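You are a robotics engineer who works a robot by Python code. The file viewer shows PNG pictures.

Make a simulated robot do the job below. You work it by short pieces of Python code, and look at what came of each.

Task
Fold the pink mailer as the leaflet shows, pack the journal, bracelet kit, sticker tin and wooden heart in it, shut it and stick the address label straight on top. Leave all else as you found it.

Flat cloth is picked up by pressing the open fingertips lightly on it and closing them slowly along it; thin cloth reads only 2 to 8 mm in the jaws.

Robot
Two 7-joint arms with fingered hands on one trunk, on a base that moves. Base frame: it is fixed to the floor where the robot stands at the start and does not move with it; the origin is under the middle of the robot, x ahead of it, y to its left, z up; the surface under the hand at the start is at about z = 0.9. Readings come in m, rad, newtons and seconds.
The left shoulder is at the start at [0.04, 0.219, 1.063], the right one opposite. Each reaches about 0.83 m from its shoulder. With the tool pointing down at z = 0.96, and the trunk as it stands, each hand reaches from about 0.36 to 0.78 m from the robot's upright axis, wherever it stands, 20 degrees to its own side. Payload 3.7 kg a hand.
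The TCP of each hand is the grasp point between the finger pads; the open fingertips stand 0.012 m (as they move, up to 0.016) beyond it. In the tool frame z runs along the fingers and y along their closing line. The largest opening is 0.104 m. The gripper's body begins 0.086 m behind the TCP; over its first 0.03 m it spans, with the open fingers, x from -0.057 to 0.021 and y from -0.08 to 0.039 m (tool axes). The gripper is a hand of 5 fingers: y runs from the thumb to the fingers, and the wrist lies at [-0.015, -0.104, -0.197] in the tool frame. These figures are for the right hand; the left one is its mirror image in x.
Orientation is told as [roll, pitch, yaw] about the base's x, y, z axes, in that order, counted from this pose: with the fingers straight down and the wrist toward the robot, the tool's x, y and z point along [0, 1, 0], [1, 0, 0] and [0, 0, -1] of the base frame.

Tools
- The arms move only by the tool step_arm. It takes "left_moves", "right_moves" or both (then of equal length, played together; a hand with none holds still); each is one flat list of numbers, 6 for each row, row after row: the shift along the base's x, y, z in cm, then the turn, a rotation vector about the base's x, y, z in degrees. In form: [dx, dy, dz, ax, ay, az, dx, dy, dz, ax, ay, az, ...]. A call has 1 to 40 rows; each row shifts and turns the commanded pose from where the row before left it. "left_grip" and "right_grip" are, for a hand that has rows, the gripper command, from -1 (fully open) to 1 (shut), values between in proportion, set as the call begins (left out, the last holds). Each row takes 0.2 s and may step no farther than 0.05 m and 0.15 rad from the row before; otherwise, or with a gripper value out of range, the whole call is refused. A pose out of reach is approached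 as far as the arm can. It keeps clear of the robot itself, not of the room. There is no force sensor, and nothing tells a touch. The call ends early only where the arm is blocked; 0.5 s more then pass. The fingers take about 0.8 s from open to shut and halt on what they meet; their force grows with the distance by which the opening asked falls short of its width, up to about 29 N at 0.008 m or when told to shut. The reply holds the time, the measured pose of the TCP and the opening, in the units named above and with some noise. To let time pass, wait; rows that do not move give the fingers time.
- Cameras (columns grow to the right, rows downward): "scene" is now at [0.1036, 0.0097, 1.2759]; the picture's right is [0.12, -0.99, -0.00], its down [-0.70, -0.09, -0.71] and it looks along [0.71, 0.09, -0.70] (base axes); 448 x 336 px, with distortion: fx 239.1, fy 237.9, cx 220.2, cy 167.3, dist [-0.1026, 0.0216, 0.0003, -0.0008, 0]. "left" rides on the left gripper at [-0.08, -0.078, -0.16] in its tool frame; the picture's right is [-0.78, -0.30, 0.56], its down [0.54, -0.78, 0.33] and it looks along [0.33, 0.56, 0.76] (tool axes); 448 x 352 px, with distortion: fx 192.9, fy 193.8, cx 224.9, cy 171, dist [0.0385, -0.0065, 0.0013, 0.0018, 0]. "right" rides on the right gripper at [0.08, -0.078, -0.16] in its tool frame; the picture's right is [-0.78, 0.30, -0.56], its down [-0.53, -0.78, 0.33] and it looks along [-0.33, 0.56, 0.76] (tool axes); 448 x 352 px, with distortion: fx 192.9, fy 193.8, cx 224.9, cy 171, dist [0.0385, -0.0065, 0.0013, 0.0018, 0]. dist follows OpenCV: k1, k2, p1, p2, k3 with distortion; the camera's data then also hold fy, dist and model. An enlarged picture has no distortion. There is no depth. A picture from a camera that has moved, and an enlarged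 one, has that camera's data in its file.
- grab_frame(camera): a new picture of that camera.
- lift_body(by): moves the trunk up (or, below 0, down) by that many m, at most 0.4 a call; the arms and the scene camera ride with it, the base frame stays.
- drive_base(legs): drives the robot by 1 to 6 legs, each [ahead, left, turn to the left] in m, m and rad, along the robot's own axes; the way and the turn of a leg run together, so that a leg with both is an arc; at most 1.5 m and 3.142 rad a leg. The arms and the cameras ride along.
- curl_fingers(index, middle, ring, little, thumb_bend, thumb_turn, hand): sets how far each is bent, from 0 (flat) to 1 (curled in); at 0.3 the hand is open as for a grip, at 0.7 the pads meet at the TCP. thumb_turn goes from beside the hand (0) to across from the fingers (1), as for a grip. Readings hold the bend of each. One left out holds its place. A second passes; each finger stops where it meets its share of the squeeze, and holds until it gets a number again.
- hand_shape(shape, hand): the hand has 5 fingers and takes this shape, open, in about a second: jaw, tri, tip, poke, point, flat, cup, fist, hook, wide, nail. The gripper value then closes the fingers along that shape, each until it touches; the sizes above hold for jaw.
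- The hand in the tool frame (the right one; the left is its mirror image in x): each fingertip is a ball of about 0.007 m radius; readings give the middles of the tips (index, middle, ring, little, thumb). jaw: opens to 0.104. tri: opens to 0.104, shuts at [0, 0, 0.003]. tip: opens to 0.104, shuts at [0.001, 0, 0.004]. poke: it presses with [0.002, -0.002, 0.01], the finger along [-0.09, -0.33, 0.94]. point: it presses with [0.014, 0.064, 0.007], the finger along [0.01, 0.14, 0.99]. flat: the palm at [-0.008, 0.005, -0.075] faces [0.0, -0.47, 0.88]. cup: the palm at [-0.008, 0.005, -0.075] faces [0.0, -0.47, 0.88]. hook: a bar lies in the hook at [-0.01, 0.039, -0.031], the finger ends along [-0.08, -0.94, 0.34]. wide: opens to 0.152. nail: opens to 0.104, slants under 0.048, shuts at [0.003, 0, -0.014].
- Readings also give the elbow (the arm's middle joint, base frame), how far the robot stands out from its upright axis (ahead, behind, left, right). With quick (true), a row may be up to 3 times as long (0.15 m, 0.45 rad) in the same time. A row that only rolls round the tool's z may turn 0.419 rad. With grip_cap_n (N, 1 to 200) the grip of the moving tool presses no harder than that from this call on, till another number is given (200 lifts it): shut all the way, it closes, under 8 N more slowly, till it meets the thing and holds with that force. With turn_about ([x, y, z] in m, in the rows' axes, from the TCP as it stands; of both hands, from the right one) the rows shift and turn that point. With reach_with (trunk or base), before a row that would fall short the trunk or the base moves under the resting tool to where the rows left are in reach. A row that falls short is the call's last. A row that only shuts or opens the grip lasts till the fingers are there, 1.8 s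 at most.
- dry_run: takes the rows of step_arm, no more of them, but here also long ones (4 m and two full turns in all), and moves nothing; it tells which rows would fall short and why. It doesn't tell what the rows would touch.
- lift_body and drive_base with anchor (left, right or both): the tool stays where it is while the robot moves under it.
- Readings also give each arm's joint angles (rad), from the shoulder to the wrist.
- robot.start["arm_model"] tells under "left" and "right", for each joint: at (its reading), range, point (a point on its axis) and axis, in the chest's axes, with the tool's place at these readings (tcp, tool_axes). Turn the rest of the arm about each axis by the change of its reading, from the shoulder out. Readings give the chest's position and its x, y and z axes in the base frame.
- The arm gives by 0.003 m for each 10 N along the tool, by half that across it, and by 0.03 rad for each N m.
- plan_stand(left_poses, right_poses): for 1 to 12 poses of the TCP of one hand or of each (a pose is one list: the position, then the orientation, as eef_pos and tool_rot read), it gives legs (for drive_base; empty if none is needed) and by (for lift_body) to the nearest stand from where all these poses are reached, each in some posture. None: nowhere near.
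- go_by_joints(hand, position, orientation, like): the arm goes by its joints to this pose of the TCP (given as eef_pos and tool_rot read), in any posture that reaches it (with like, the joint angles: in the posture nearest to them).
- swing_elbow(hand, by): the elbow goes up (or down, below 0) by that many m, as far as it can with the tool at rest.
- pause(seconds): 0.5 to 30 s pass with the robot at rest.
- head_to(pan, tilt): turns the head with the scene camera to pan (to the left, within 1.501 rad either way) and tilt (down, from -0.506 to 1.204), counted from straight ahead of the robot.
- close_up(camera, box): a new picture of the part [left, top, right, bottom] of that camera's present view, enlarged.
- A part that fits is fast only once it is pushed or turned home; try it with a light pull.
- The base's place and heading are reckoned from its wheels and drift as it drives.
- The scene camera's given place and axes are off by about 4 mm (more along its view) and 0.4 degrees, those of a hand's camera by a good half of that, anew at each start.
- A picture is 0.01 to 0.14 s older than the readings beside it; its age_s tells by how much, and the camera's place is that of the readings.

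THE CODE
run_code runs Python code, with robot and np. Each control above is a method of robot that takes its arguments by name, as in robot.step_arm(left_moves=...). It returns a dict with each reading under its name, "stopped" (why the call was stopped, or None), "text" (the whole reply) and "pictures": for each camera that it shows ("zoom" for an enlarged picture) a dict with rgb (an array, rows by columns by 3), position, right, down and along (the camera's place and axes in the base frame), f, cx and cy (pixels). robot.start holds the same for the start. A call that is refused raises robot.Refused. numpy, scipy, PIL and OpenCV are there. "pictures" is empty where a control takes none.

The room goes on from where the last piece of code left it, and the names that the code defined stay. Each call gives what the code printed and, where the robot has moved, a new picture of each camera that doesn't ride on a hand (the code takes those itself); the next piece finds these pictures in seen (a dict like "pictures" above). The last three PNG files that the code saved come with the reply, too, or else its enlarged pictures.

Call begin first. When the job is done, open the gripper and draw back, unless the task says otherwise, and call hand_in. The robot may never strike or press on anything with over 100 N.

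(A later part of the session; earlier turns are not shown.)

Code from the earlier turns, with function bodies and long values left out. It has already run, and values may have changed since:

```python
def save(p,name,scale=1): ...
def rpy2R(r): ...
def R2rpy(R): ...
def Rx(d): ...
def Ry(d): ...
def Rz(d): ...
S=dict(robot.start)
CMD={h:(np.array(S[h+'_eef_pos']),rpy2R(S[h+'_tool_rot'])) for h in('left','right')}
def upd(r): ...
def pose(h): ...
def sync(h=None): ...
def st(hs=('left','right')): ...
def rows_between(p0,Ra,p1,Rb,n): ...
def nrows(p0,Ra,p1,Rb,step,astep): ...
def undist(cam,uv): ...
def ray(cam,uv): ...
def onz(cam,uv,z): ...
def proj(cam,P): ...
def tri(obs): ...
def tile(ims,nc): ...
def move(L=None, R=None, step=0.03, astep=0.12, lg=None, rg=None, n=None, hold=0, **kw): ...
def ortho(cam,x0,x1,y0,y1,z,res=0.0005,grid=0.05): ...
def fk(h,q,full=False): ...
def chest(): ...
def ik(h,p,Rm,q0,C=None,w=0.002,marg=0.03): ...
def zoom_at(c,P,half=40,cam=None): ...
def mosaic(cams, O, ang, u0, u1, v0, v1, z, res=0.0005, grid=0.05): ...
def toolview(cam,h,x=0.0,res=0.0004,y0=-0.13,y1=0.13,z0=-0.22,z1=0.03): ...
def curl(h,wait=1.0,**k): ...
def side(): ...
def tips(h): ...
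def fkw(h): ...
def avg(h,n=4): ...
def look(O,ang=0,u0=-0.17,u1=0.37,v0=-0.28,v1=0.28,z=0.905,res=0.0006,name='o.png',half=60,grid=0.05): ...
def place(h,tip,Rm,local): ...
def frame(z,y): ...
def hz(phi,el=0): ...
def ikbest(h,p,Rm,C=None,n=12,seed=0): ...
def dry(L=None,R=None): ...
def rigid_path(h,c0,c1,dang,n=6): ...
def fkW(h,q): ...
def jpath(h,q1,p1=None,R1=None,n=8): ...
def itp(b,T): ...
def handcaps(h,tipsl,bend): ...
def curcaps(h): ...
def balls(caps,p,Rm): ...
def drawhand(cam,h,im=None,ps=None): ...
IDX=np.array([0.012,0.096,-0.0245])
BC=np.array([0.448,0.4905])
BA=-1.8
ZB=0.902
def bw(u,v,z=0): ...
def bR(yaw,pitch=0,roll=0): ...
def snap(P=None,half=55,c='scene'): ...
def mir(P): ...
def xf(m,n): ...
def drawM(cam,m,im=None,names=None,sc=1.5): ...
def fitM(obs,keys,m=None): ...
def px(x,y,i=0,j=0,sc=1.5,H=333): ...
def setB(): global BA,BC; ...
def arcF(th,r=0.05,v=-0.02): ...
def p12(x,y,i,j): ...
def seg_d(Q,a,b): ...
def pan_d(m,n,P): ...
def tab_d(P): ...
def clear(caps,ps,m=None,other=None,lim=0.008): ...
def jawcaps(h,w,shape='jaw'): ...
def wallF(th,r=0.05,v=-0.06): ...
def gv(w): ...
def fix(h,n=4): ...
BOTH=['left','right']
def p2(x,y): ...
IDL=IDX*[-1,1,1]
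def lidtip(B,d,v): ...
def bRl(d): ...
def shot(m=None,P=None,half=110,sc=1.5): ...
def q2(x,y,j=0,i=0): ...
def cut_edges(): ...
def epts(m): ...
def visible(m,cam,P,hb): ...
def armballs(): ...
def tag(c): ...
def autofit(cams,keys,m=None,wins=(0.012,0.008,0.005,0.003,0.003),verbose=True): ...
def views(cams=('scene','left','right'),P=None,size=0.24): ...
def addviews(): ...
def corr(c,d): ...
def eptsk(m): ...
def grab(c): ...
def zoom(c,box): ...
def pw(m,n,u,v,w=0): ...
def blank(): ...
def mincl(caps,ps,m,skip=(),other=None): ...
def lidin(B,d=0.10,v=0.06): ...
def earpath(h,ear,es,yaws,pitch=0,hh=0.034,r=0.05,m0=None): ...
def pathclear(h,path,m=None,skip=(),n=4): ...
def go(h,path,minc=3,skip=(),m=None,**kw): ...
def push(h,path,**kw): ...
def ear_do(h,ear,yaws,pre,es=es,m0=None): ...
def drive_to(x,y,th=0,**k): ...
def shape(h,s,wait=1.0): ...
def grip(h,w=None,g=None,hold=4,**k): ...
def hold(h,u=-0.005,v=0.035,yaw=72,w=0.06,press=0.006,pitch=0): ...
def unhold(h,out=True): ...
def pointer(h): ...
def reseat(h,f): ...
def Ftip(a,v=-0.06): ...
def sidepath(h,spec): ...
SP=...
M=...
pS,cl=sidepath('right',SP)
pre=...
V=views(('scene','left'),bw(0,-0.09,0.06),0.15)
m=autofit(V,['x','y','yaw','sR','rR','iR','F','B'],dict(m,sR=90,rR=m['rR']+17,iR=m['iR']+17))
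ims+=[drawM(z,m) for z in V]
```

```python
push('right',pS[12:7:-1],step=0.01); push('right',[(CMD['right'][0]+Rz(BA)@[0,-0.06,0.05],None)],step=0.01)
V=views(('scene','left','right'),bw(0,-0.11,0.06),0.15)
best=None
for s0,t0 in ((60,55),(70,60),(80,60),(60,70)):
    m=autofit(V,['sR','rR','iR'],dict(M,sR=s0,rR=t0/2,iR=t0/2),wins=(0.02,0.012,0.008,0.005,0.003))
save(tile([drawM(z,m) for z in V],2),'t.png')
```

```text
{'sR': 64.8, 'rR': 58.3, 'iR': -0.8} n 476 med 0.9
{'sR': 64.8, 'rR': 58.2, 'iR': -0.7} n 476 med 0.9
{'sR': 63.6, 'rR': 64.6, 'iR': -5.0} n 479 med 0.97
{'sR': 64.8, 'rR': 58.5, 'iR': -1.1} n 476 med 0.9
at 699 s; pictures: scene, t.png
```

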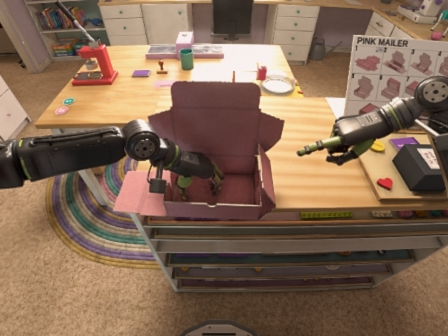

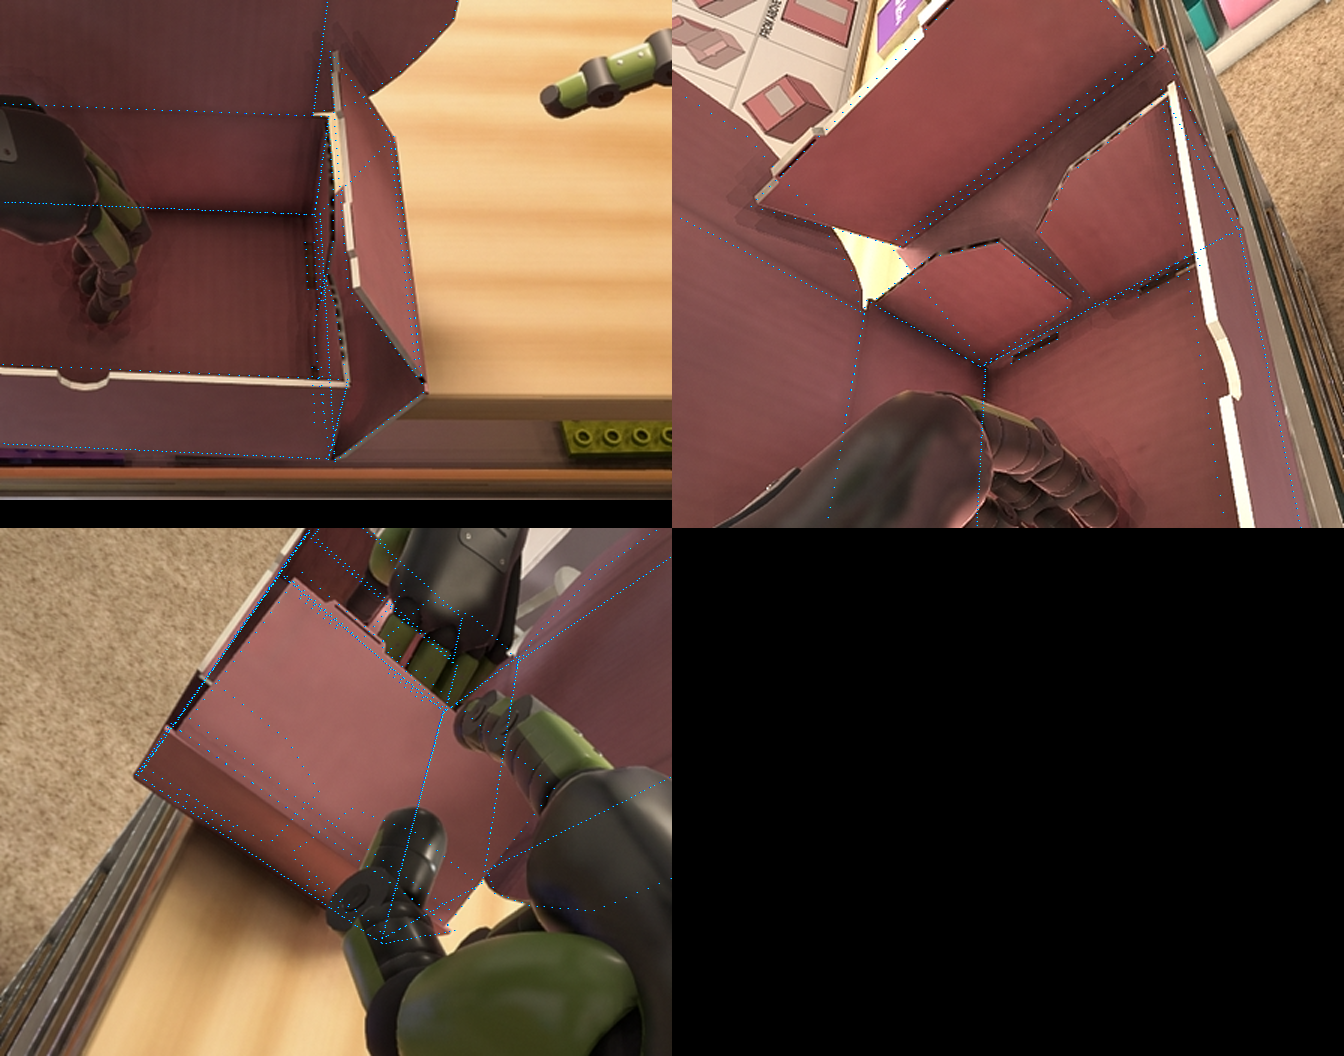

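```python
M.update(sR=64.8,rR=58.3,iR=-0.8); setB()
def rollpose(h,a,b,w,d=0.044,u=-0.012,pitch=0):
    sg=1 if h=='left' else -1; s='L' if sg>0 else 'R'
    m=dict(M); m['s'+s]=a; m['r'+s]=min(b,90); m['i'+s]=b-min(b,90)
    t=pw(m,'i'+s,u,sg*(0.190+d),-0.0095); Rm=bR(-sg*90,pitch)
    return (t-Rm@[0,w/2+0.007,0.004],Rm),m
def loc(P): return Rz(-BA)@(np.array(P)-np.r_[BC,ZB])
shape('right','jaw'); grip('right',0.07,hold=5,grip_cap_n=200); fix(['right'],3)
A=[rollpose('right',a,b,0.07,0.047) for a,b in ((55,52),(65,58),(78,60),(89,66),(90,80),(90,92))]
for ps,m in A: print(loc(ps[0]),mincl(curcaps('right'),ps,m,('iR:t','iR:f'),(curcaps('left'),CMD['left'])))
try:
    go('right',[(A[0][0][0]+[0,0,0.03],A[0][0][1]),A[0][0]],minc=0); push('right',[a[0] for a in A[1:]],step=0.008)
    V=views(('scene','left'),bw(0,-0.09,0.06),0.15); m=autofit(V,['sR','rR','iR'],A[-1][1]); save(tile([drawM(z,m) for z in V],2),'t.png')
    print([loc(t) for t in tips('right')])
except RuntimeError as e: print(e); blank()
```

```text
fix right [-0.2 -1.5  1.3]
[-0.0119 -0.1888  0.1136] (30, None)
[-0.0119 -0.1641  0.1158] (30, None)
[-0.0119 -0.1374  0.1137] (30, None)
[-0.0119 -0.1135  0.1038] (30, None)
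[-0.0119 -0.1058  0.0915] (30, None)
[-0.0119 -0.1031  0.0809] (24, 'sR:t4')
{'sR': 92.6, 'rR': 157.1, 'iR': -70.6} n 202 med 1.06
[array([-0.0189, -0.06  ,  0.0773]), array([-0.0019, -0.0624,  0.0782]), array([ 0.0146, -0.0599,  0.0815]), array([ 0.0293, -0.059 ,  0.0944]), array([-0.0116, -0.1455,  0.0782])]
at 710 s; pictures: scene, t.png
```

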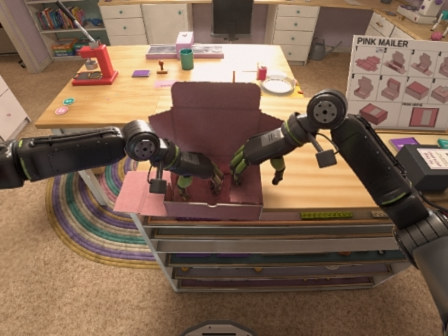

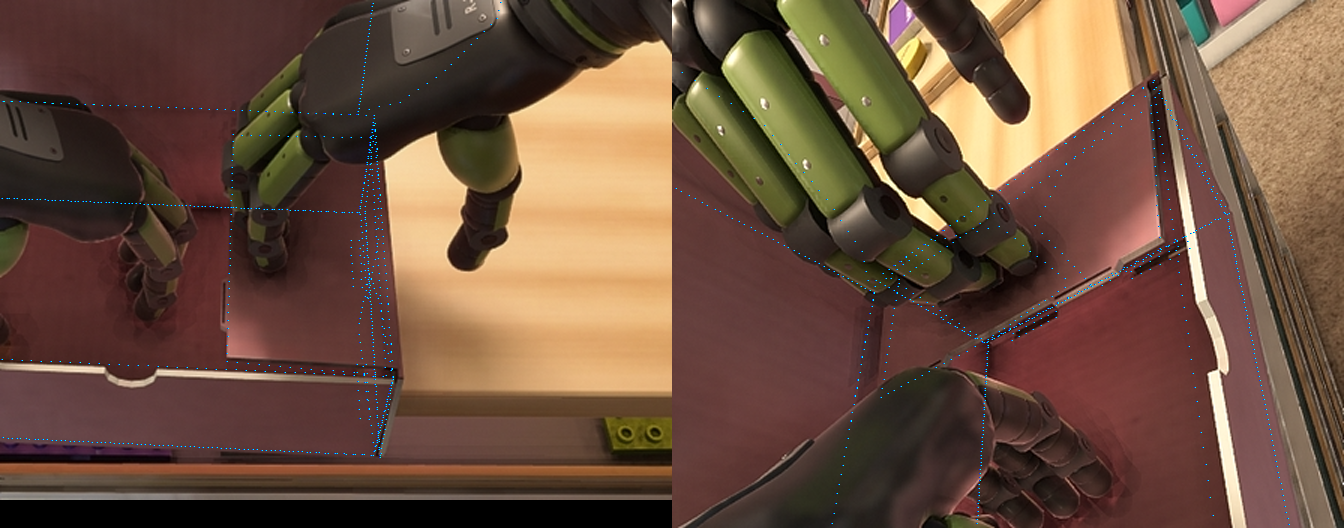

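```python
def rollstep(h,phi,sth,d=0.044,**k):
    sg=1 if h=='left' else -1
    ps,m=rollpose(h,90,90+phi,0.0,d); stip=sg*loc(ps[0])[1]-0.007; w=max(sth-stip-0.014,0)
    ps,m=rollpose(h,90,90+phi,w,d)
    move(**({'L':ps,'lg':gv(w)} if sg>0 else {'R':ps,'rg':gv(w)}),n=3,**k)
    T=np.array([loc(t) for t in tips(h)]); print(phi,'w',round(w,4),S[h+'_grip_width'],'mid',T[1],'th',T[4]); return m
for phi,sth in ((10,0.139),(20,0.133),(32,0.129)): m=rollstep('right',phi,sth)
V=views(('scene','left'),bw(0,-0.09,0.05),0.13); ims=[drawM(z,m) for z in V]
for phi,sth in ((44,0.125),(55,0.123)): m=rollstep('right',phi,sth)
V=views(('scene','left'),bw(0,-0.09,0.05),0.13); ims+=[drawM(z,m) for z in V]; save(tile(ims,2),'t.png')
```

```text
10 w 0.0616 0.0615 mid [-0.0022 -0.0632  0.0708] th [-0.0127 -0.1379  0.0711]
20 w 0.0553 0.0545 mid [-0.0023 -0.0642  0.0634] th [-0.0135 -0.1334  0.0648]
  err right [-3.3  2.   1.7] 0.3
32 w 0.0491 0.0502 mid [-0.0045 -0.0637  0.0563] th [-0.0158 -0.1276  0.0569]
44 w 0.041 0.0333 mid [-0.002  -0.0722  0.0464] th [-0.0127 -0.1182  0.0468]
55 w 0.0339 0.0348 mid [-0.0026 -0.0716  0.041 ] th [-0.0131 -0.1197  0.0407]
at 715 s; pictures: scene, t.png
```

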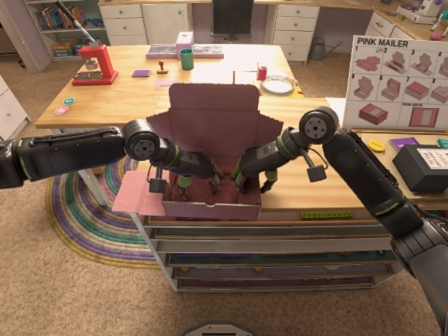

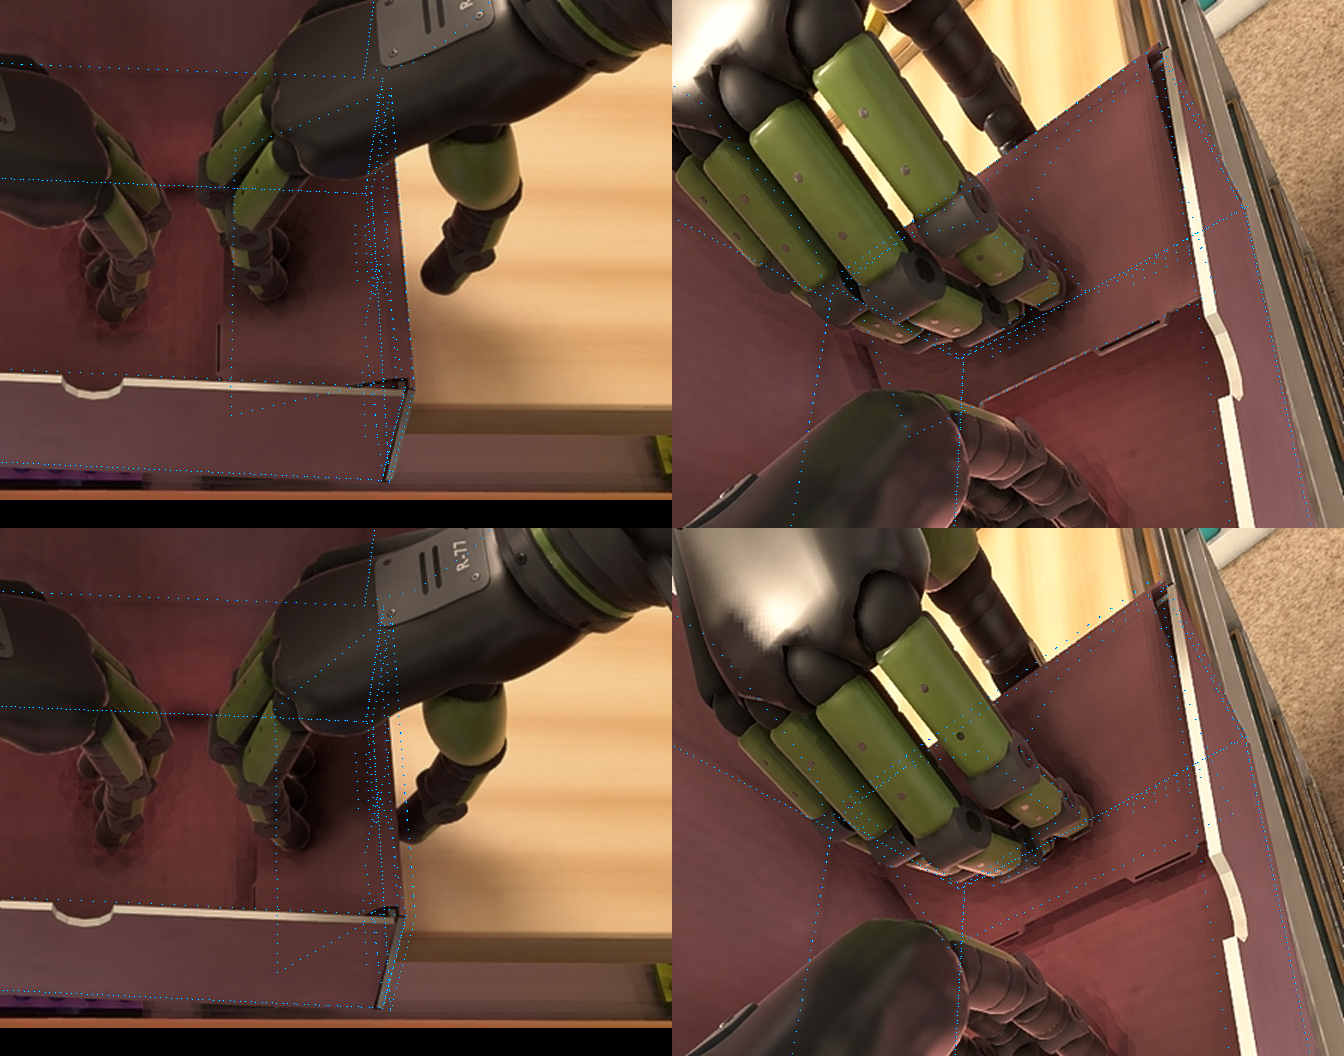

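```python
V=views(('scene','left'),bw(0,-0.03,0.05),0.2); m=autofit(V,['x','y','yaw','F','B'],m); M.update({k:m[k] for k in('x','y','yaw','F','B')}); setB()
for phi,sth in ((65,0.122),(75,0.122)): m=rollstep('right',phi,sth,hold=2)
V=views(('scene','left'),bw(0,-0.10,0.03),0.11); ims=[drawM(z,m) for z in V]
for phi,sth in ((84,0.122),(92,0.122)): m=rollstep('right',phi,sth,hold=2)
V=views(('scene','left'),bw(0,-0.10,0.03),0.11); ims+=[drawM(z,m) for z in V]; save(tile(ims,2),'t.png')
```

```text
{'x': 0.3941, 'y': 0.4154, 'yaw': -3.0, 'F': 90.8, 'B': 88.6} n 204 med 0.53
65 w 0.0271 0.0271 mid [-0.0019 -0.0811  0.0349] th [-0.0131 -0.1194  0.0366]
75 w 0.0205 0.0232 mid [ 0.0006 -0.0858  0.0337] th [-0.0127 -0.1193  0.0349]
  err right [-0.   2.1  6.2] 0.6
84 w 0.0141 0.021 mid [-0.0018 -0.0882  0.0353] th [-0.0116 -0.1193  0.0356]
  err right [-2.   4.9  7.2] 1.0
92 w 0.0081 0.0208 mid [-0.0044 -0.0886  0.0337] th [-0.0155 -0.119   0.0345]
at 721 s; pictures: scene, t.png
```

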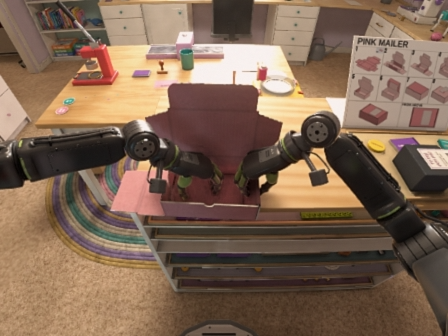

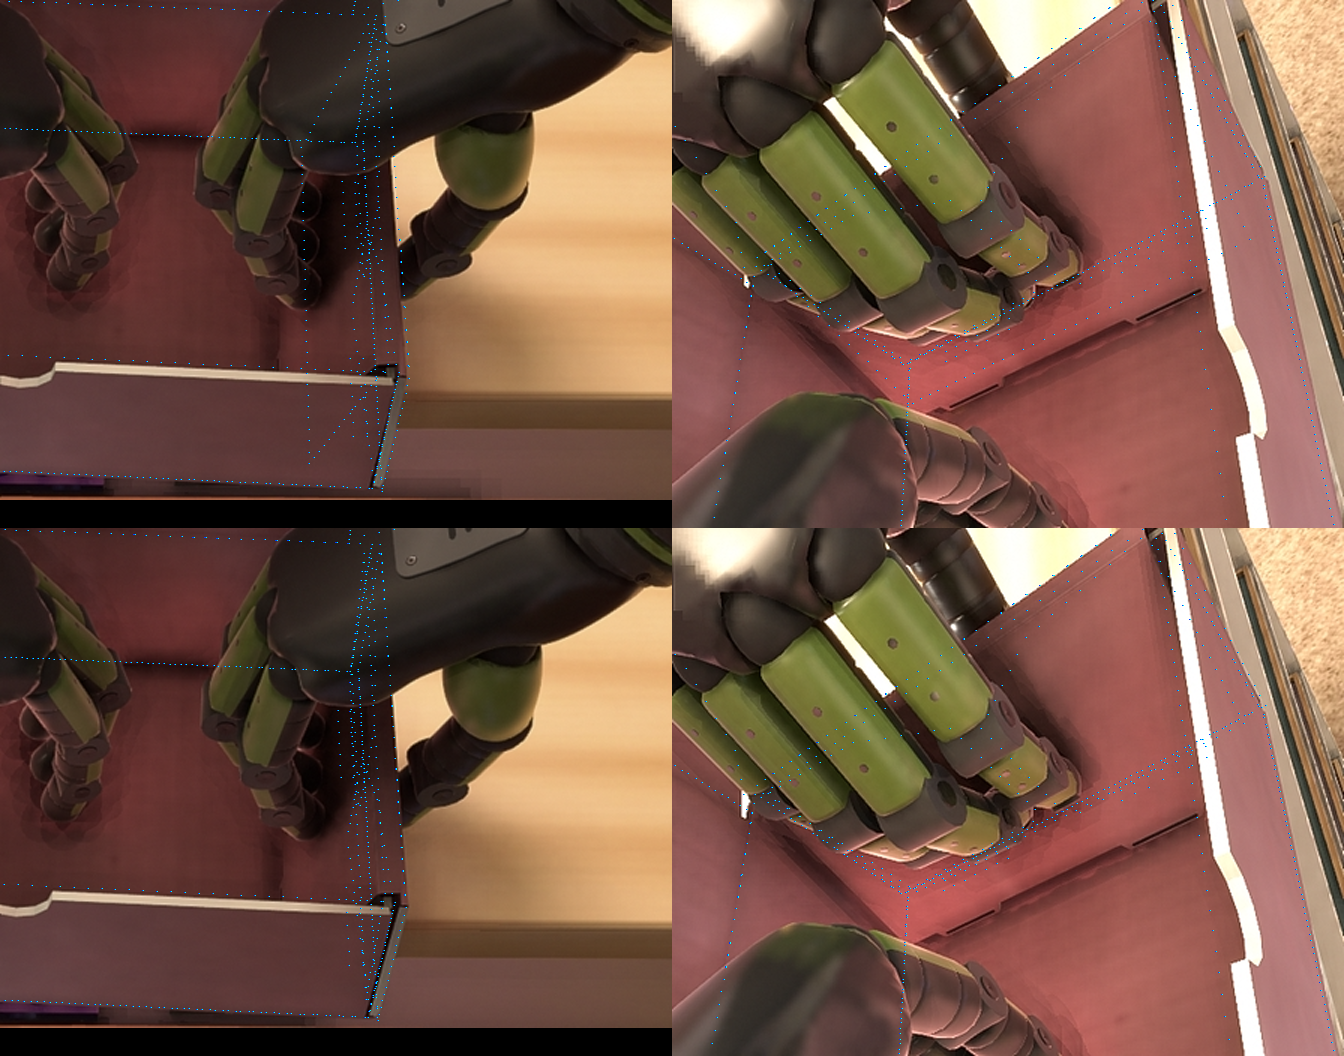

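```python
def rep(h):
    T=np.array([loc(t) for t in tips(h)]); print('w',S[h+'_grip_width'],'idx',T[0],'mid',T[1],'th',T[4],'err',((pose(h)[0]-CMD[h][0])*1000).round(1))
def bump(h,du=0,dv=0,dz=0,g=None,**k):
    ps=(CMD[h][0]+Rz(BA)@[du,dv,dz],None); k.setdefault('step',0.003)
    r=move(**({'L':ps,'lg':g} if h=='left' else {'R':ps,'rg':g}),**k); rep(h)
ims=[]
bump('right',dv=0.003,dz=0.007,g=1,hold=4)
V=views(('left',),bw(0,-0.10,0.02),0.09); ims+=[drawM(z,m,names=['base']) for z in V]
bump('right',dz=0.003,hold=4)
V=views(('left',),bw(0,-0.10,0.02),0.09); ims+=[drawM(z,m,names=['base']) for z in V]
save(tile(ims,2),'t.png')
```

```text
w 0.0204 idx [-0.0203 -0.0895  0.0339] mid [-0.0033 -0.0888  0.0345] th [-0.014  -0.1184  0.0359] err [-2.3  1.8  0.7]
w 0.0184 idx [-0.0185 -0.0919  0.0339] mid [-0.0016 -0.0923  0.0355] th [-0.0127 -0.1192  0.036 ] err [-1.1  0.9 -2.2]
at 725 s; pictures: scene, t.png
```

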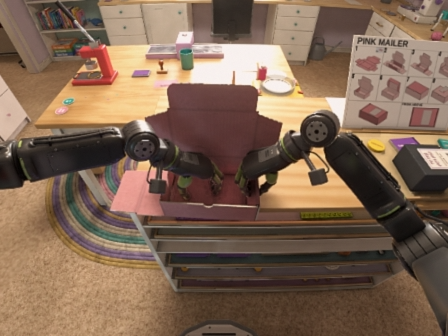

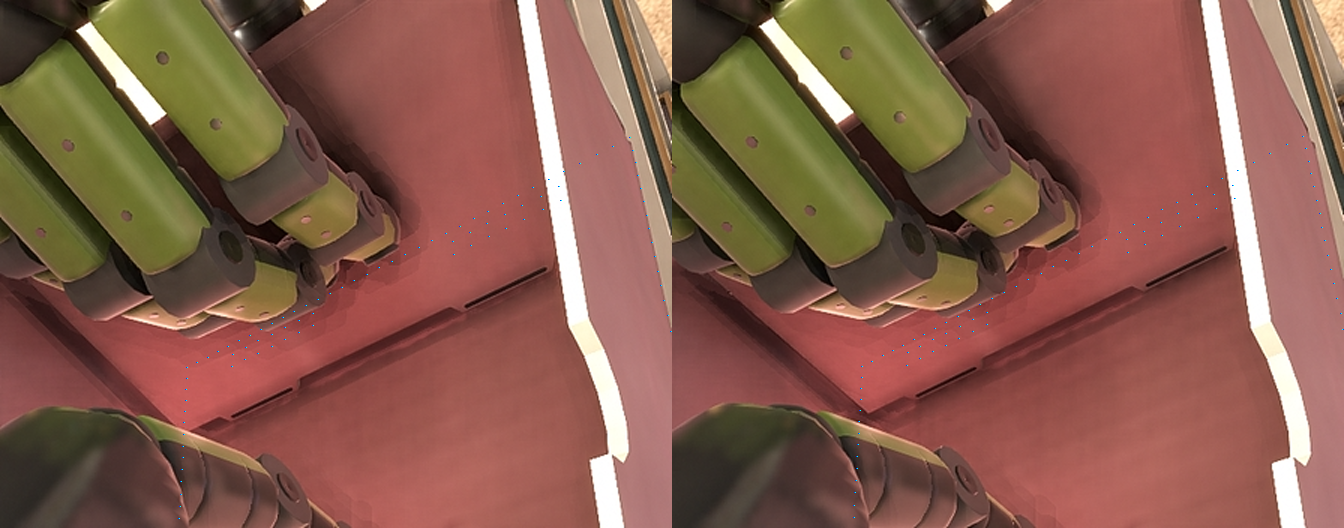

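```python
ims=[]
bump('right',dz=0.002,dv=-0.002,hold=5)
V=views(('left',),bw(0,-0.10,0.02),0.09); ims+=[drawM(z,m,names=['base']) for z in V]
bump('right',dz=0.002,dv=-0.001,hold=5)
V=views(('left',),bw(0,-0.10,0.02),0.09); ims+=[drawM(z,m,names=['base']) for z in V]
save(tile(ims,2),'t.png'); rep('left')
```

```text
w 0.0103 idx [-0.0209 -0.0976  0.0363] mid [-0.0033 -0.0974  0.038 ] th [-0.0145 -0.1154  0.0388] err [-1.5  1.6 -1.5]
w 0.0092 idx [-0.0207 -0.0975  0.0378] mid [-0.0019 -0.0964  0.0388] th [-0.0143 -0.1153  0.0403] err [-1.3  2.7 -2. ]
w 0.06 idx [ 0.0021 -0.0105  0.0121] mid [ 0.018  -0.006   0.0111] th [-0.0162  0.0638  0.0103] err [ 1.5 -1.8  8.3]
at 729 s; pictures: scene, t.png
```

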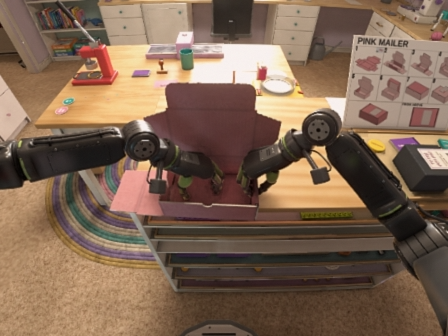

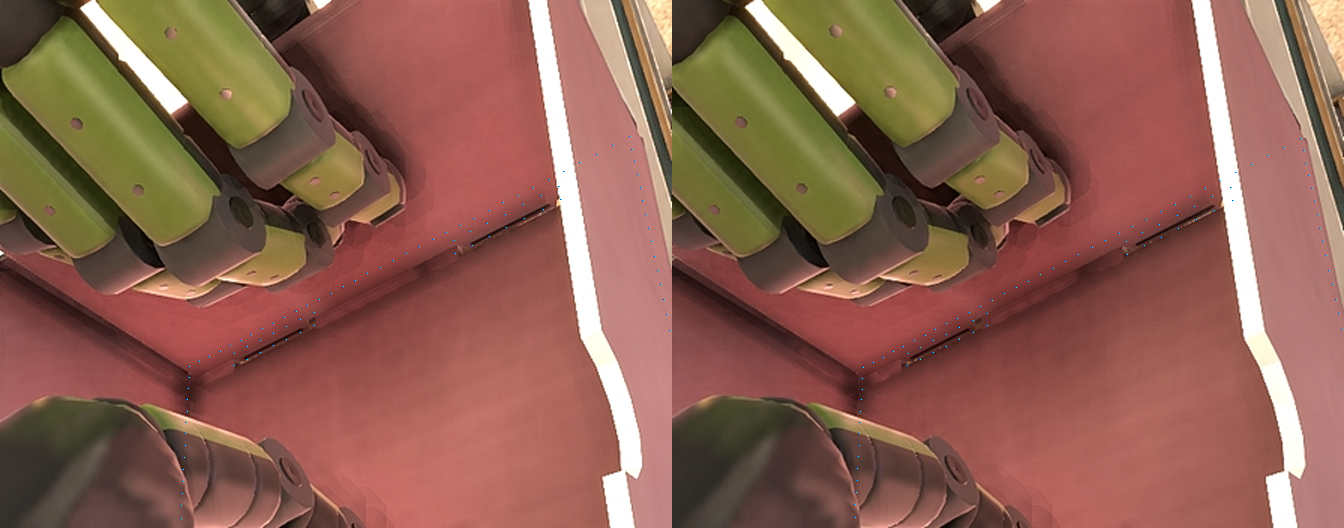

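```python
ims=[]
bump('right',dz=-0.005,dv=0.002,hold=3,step=0.002)
V=views(('left',),bw(0,-0.10,0.01),0.07); ims+=[drawM(z,m,names=['tuck']) for z in V]
bump('right',dz=-0.005,hold=3,step=0.002)
V=views(('left',),bw(0,-0.10,0.01),0.07); ims+=[drawM(z,m,names=['tuck']) for z in V]
save(tile(ims,2),'t.png')
```

```text
w 0.009 idx [-0.0206 -0.0984  0.0341] mid [-0.0024 -0.0983  0.0358] th [-0.0145 -0.1169  0.0359] err [-1.3 -0.2 -0.7]
  err right [-1.7  1.   4.1] 0.4
w 0.0087 idx [-0.0187 -0.098   0.0343] mid [-0.0029 -0.0971  0.0357] th [-0.0132 -0.1162  0.035 ] err [-1.7  1.   4.1]
at 732 s; pictures: scene, t.png
```

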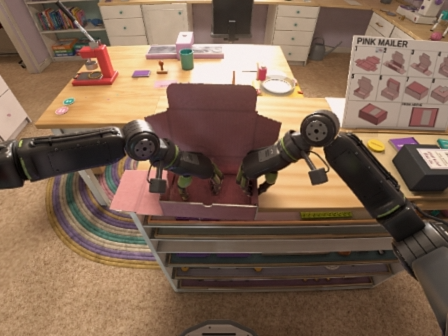

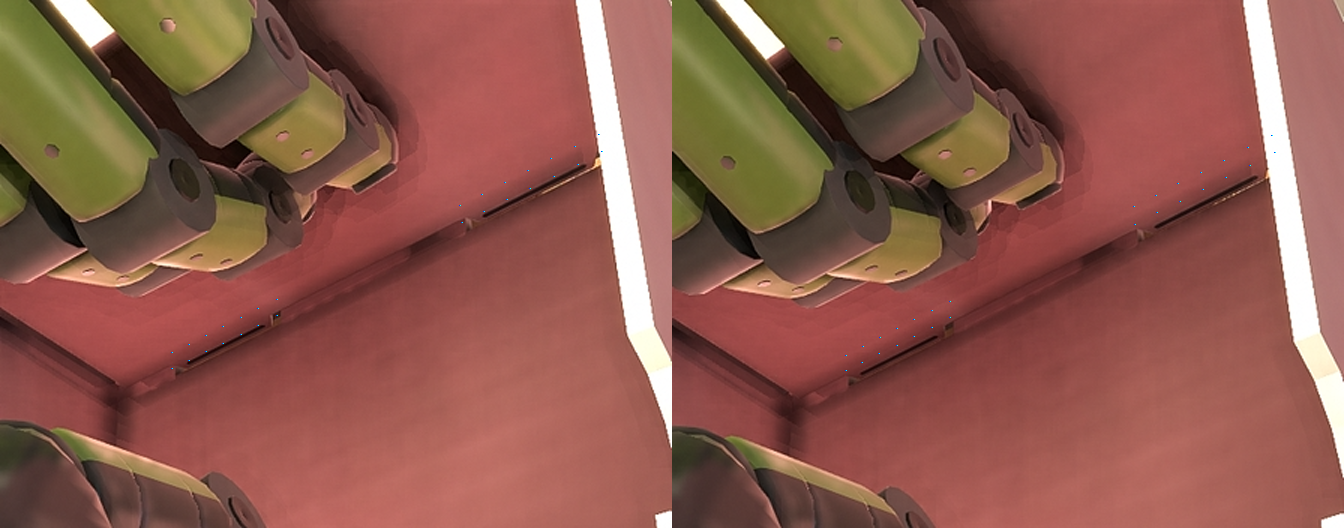

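```python
ims=[]
bump('right',dz=0.003,hold=1); bump('right',g=gv(0.022),hold=5)
V=views(('left',),bw(0,-0.10,0.01),0.07); ims+=[drawM(z,m,names=['tuck']) for z in V]
bump('right',g=gv(0.045),hold=5)
V=views(('left',),bw(0,-0.10,0.01),0.07); ims+=[drawM(z,m,names=['tuck']) for z in V]
save(tile(ims,2),'t.png')
```

```text
w 0.0083 idx [-0.02   -0.0981  0.035 ] mid [-0.0025 -0.097   0.0358] th [-0.0143 -0.1151  0.035 ] err [-1.4  1.1  1.3]
w 0.0208 idx [-0.0189 -0.0907  0.0323] mid [-0.0016 -0.0901  0.0329] th [-0.0128 -0.1272  0.0338] err [-1.2  0.4  0.1]
w 0.042 idx [-0.0189 -0.0795  0.0319] mid [-0.0021 -0.0793  0.0318] th [-0.0128 -0.1389  0.0333] err [-1.3  0.4  0.1]
at 737 s; pictures: scene, t.png
```

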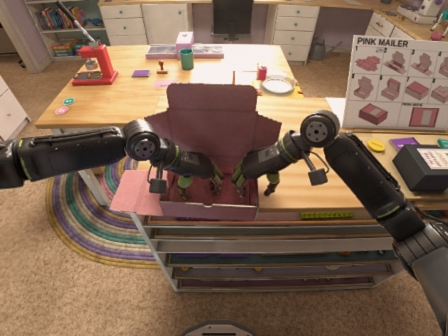

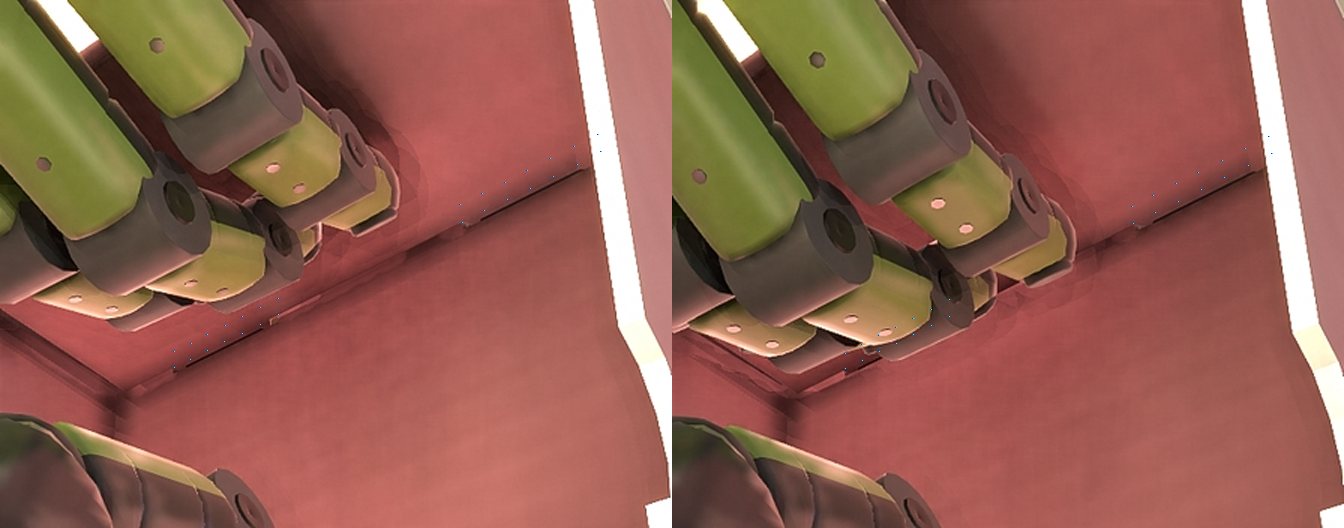

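```python
push('right',[(CMD['right'][0]+[0,0,0.08],None)],step=0.015)
M.update(sR=90,rR=90,iR=90,eFR=90,eBR=90,y=M['y']+0.005); setB()
go('right',[(bw(-0.04,-0.24,0.17),bR(60))]); unhold('left'); fix(BOTH,3)
V=views(size=0.22); M=autofit(V,['x','y','yaw','B','F','lid','sR','eFL','eBL'],wins=(0.015,0.01,0.008,0.005,0.003,0.003)); setB(); save(tile([drawM(z,M) for z in V],2),'t.png')
```

```text
err right [-2.2  3.7 -0. ] 0.3
fix left [-0.7 -0.8 -1. ]
fix right [-0.9  3.5 -0.8]
{'x': 0.395, 'y': 0.4185, 'yaw': -3.7, 'B': 88.5, 'F': 89.5, 'lid': -3.3, 'sR': 90.8, 'eFL': 91.2, 'eBL': 92.1} n 859 med 0.61
at 746 s; pictures: scene, t.png
```

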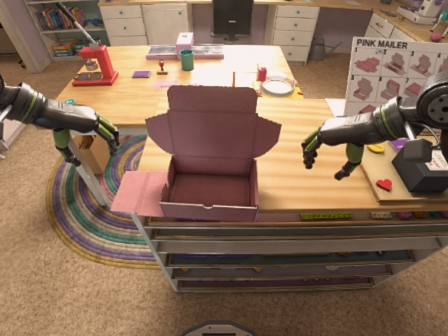

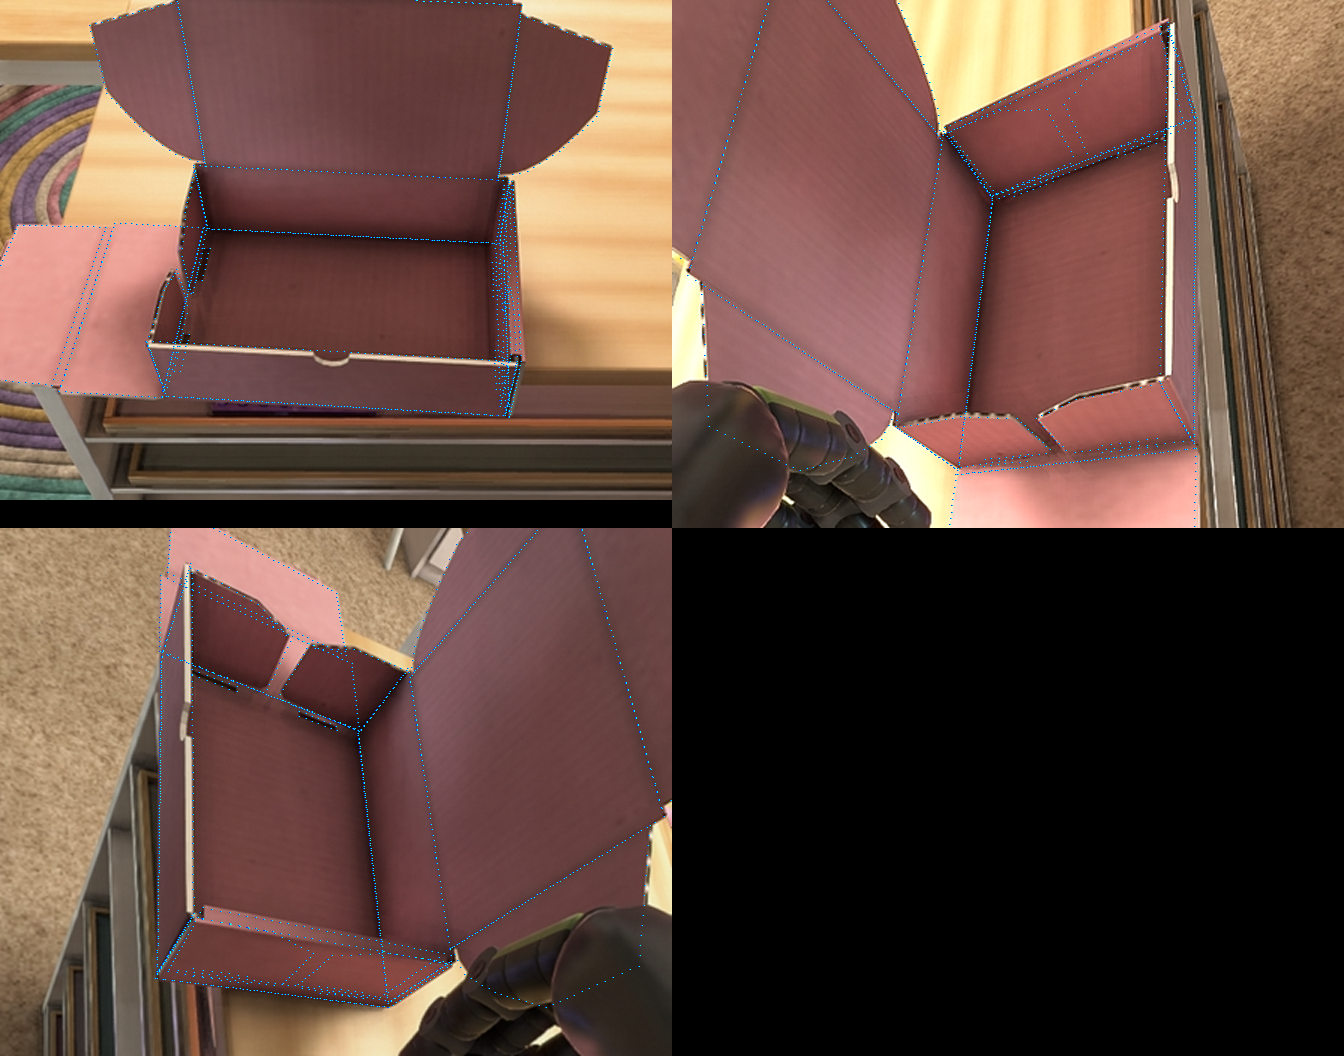

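```python
pointer('left'); hold('right')
SPL=[(-14,0,-0.04,0.053,70,-18),(0,0,-0.04,0.053,70,-15),(12,0,-0.04,0.048,72,-15),(25,0,-0.025,0.04,78,-15),(40,0,-0.012,0.037,84,-15)]+SP[5:12]
pS,cl=sidepath('left',SPL); print(cl)
pre=[place('left',bw(-0.06,0.31,0.06),bR(-70,-12),IDL),place('left',bw(-0.06,0.30,-0.04),bR(-70,-18),IDL),pS[0]]
try:
    go('left',pre,minc=0); push('left',pS[1:9],step=0.008)
    V=views(('scene','right'),bw(0,0.1,0.06),0.17); m=autofit(V,['x','y','yaw','sL','rL','F','B'],dict(M,sL=88,rL=5)); ims=[drawM(z,m) for z in V]
    save(tile(ims,2),'t.png')
except RuntimeError as e: print(e); blank()
```

```text
[[-0.0121, 0.0958, -0.0242], [0.0085, -0.0205, -0.0388], [0.0229, -0.0222, -0.0467], [0.0436, -0.0031, -0.0117], [-0.0355, 0.0388, -0.0449]]
  err right [ 0.8 -1.8  7.3] 0.2
[((-14, 0), (4, 'tab:t0')), ((0, 0), (10, 'tab:t0')), ((12, 0), (14, 'tab:t0')), ((25, 0), (30, None)), ((40, 0), (30, 'rL:t0')), ((55, 0), (30, None)), ((70, 0), (30, None)), ((82, 0), (30, None)), ((90, 0), (30, None)), ((90, 25), (24, 'dL:palm')), ((90, 50), (19, 'dL:f3')), ((90, 75), (18, 'dL:f3'))]
{'x': 0.3949, 'y': 0.4182, 'yaw': -3.1, 'sL': 85.4, 'rL': 7.4, 'F': 89.7, 'B': 87.2} n 377 med 0.52
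at 769 s; pictures: scene, t.png
```

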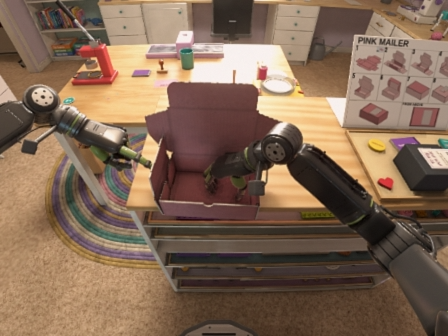

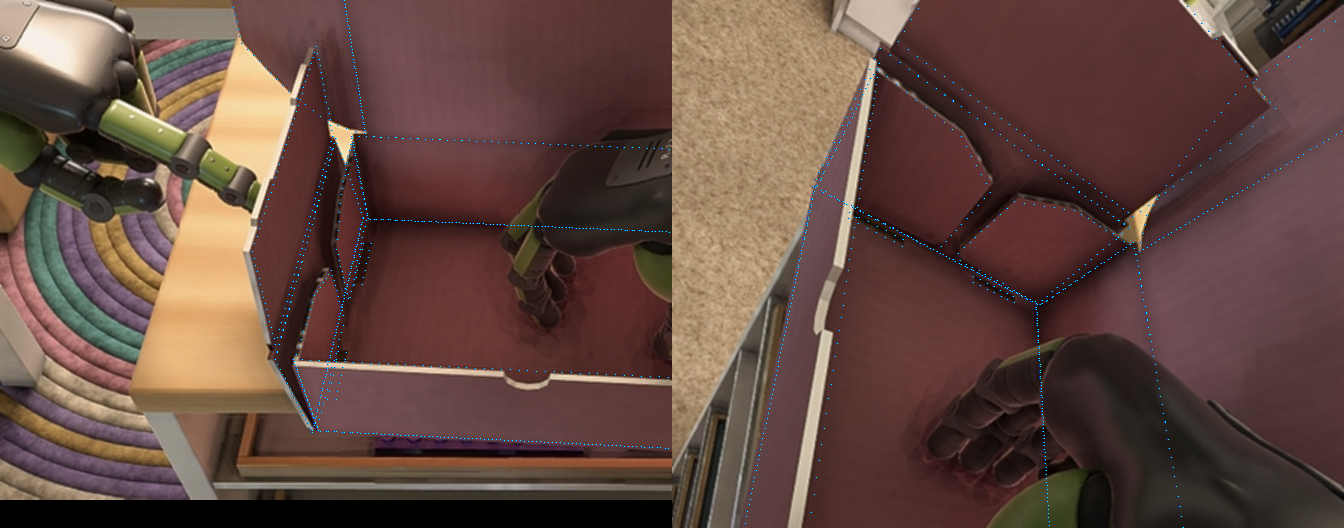

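```python
M.update({k:m[k] for k in('x','y','yaw','F','B')}); setB()
pS,cl=sidepath('left',SP[8:13]); print(cl)
push('left',pS[1:],step=0.008)
V=views(('scene','right'),bw(0,0.09,0.06),0.15); ims=[drawM(z,dict(M,sL=90,rL=85)) for z in V]
push('left',pS[3::-1],step=0.01); push('left',[(CMD['left'][0]+Rz(BA)@[0,0.06,0.05],None)],step=0.01)
V=views(('scene','right','left'),bw(0,0.11,0.06),0.15); M=autofit(V,['sL','rL'],dict(M,sL=65,rL=52),wins=(0.02,0.012,0.008,0.005,0.003))
ims+=[drawM(z,M) for z in V[:2]]; save(tile(ims,2),'t.png')
shape('left','jaw'); grip('left',0.07,hold=5,grip_cap_n=200); fix(['left'],3)
```

```text
[((90, 0), (28, 'rL:t0')), ((90, 25), (28, 'dL:f3')), ((90, 50), (22, 'dL:f3')), ((90, 75), (21, 'dL:f3')), ((90, 95), (20, 'dL:f3'))]
{'sL': 65.7, 'rL': 38.9} n 472 med 0.6
fix left [0.7 1.5 1.3]
at 782 s; pictures: scene, t.png
```

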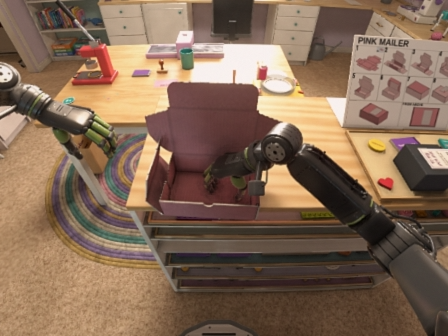

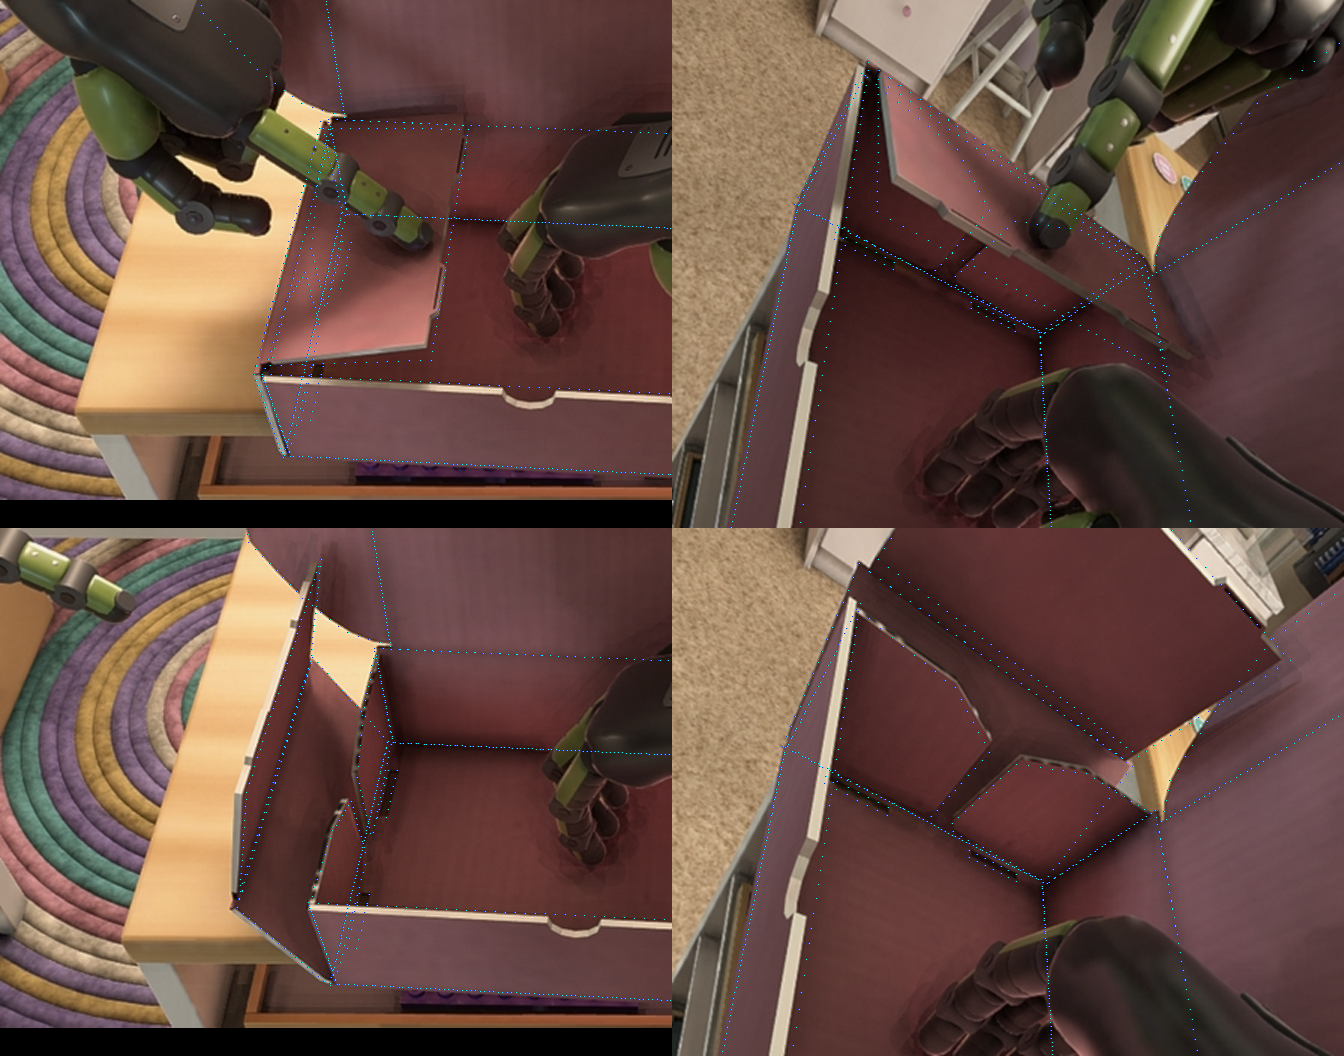

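```python
A=[rollpose('left',a,b,0.07,0.046) for a,b in ((58,33),(66,39),(78,42),(89,50),(90,65),(90,80),(90,92))]
for ps,m in A: print(loc(ps[0]),mincl(curcaps('left'),ps,m,('iL:t',),(curcaps('right'),CMD['right'])))
try:
    go('left',[(A[0][0][0]+Rz(BA)@[0,0.03,0.01],A[0][0][1]),A[0][0]],minc=0); push('left',[a[0] for a in A[1:]],step=0.008); rep('left')
    V=views(('scene','right'),bw(0,0.09,0.06),0.14); ims=[drawM(z,A[-1][1]) for z in V]; save(tile(ims,2),'t.png')
except RuntimeError as e: print(e); blank()
```

```text
[-0.0119  0.2006  0.1143] (1, 'iL:f1')
[-0.0119  0.1795  0.1193] (4, 'iL:f2')
[-0.0119  0.1525  0.1209] (8, 'iL:f1')
[-0.0119  0.1244  0.1139] (11, 'iL:f1')
[-0.0119  0.1132  0.1034] (13, 'iL:f1')
[-0.0119  0.1068  0.0913] (13, 'iL:f1')
[-0.0119  0.1041  0.0809] (13, 'iL:f1')
w 0.0716 idx [-0.0179  0.0609  0.077 ] mid [-0.0004  0.0619  0.0779] th [-0.0111  0.1453  0.0786] err [ 0.9 -1.9  0.4]
at 787 s; pictures: scene, t.png
```

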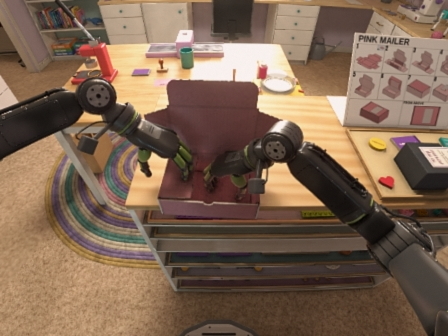

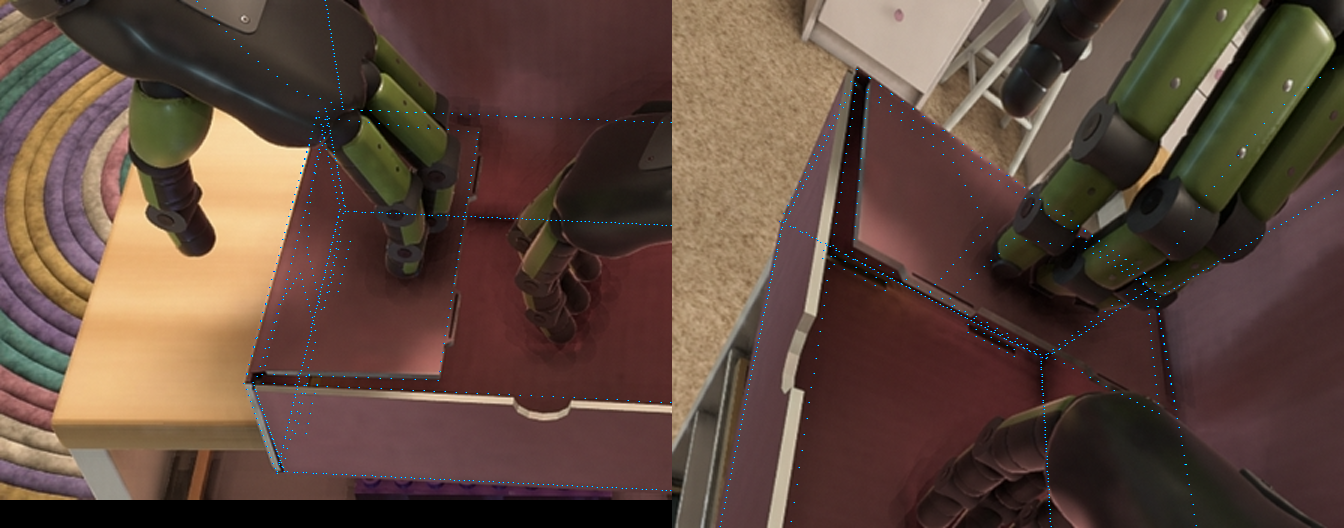

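```python
for phi,sth in ((10,0.139),(20,0.134),(32,0.131),(44,0.128),(55,0.126)): m=rollstep('left',phi,sth,hold=1)
V=views(('scene','right'),bw(0,0.10,0.04),0.12); ims=[drawM(z,m) for z in V]
for phi,sth in ((65,0.125),(73,0.124)): m=rollstep('left',phi,sth,hold=2)
rep('left')
V=views(('scene','right'),bw(0,0.10,0.03),0.11); ims+=[drawM(z,m) for z in V]; save(tile(ims,2),'t.png')
```

```text
10 w 0.0616 0.0618 mid [-0.0026  0.0625  0.0721] th [-0.0136  0.1379  0.073 ]
20 w 0.0563 0.0565 mid [-0.0009  0.0629  0.0648] th [-0.0115  0.1346  0.0652]
32 w 0.0511 0.0513 mid [-0.0009  0.0656  0.0553] th [-0.0122  0.1314  0.0568]
44 w 0.044 0.0456 mid [-0.0005  0.0655  0.0488] th [-0.0115  0.1284  0.0495]
55 w 0.0369 0.0337 mid [-0.0016  0.073   0.0406] th [-0.0124  0.12    0.0432]
65 w 0.0301 0.0295 mid [-0.0007  0.0779  0.0329] th [-0.0109  0.1217  0.036 ]
73 w 0.0239 0.0237 mid [-0.0018  0.0851  0.0345] th [-0.0119  0.1198  0.0348]
w 0.0237 idx [-0.0179  0.0854  0.0336] mid [-0.0018  0.0851  0.0345] th [-0.0119  0.1198  0.0348] err [-0.3 -1.2  3. ]
at 796 s; pictures: scene, t.png
```

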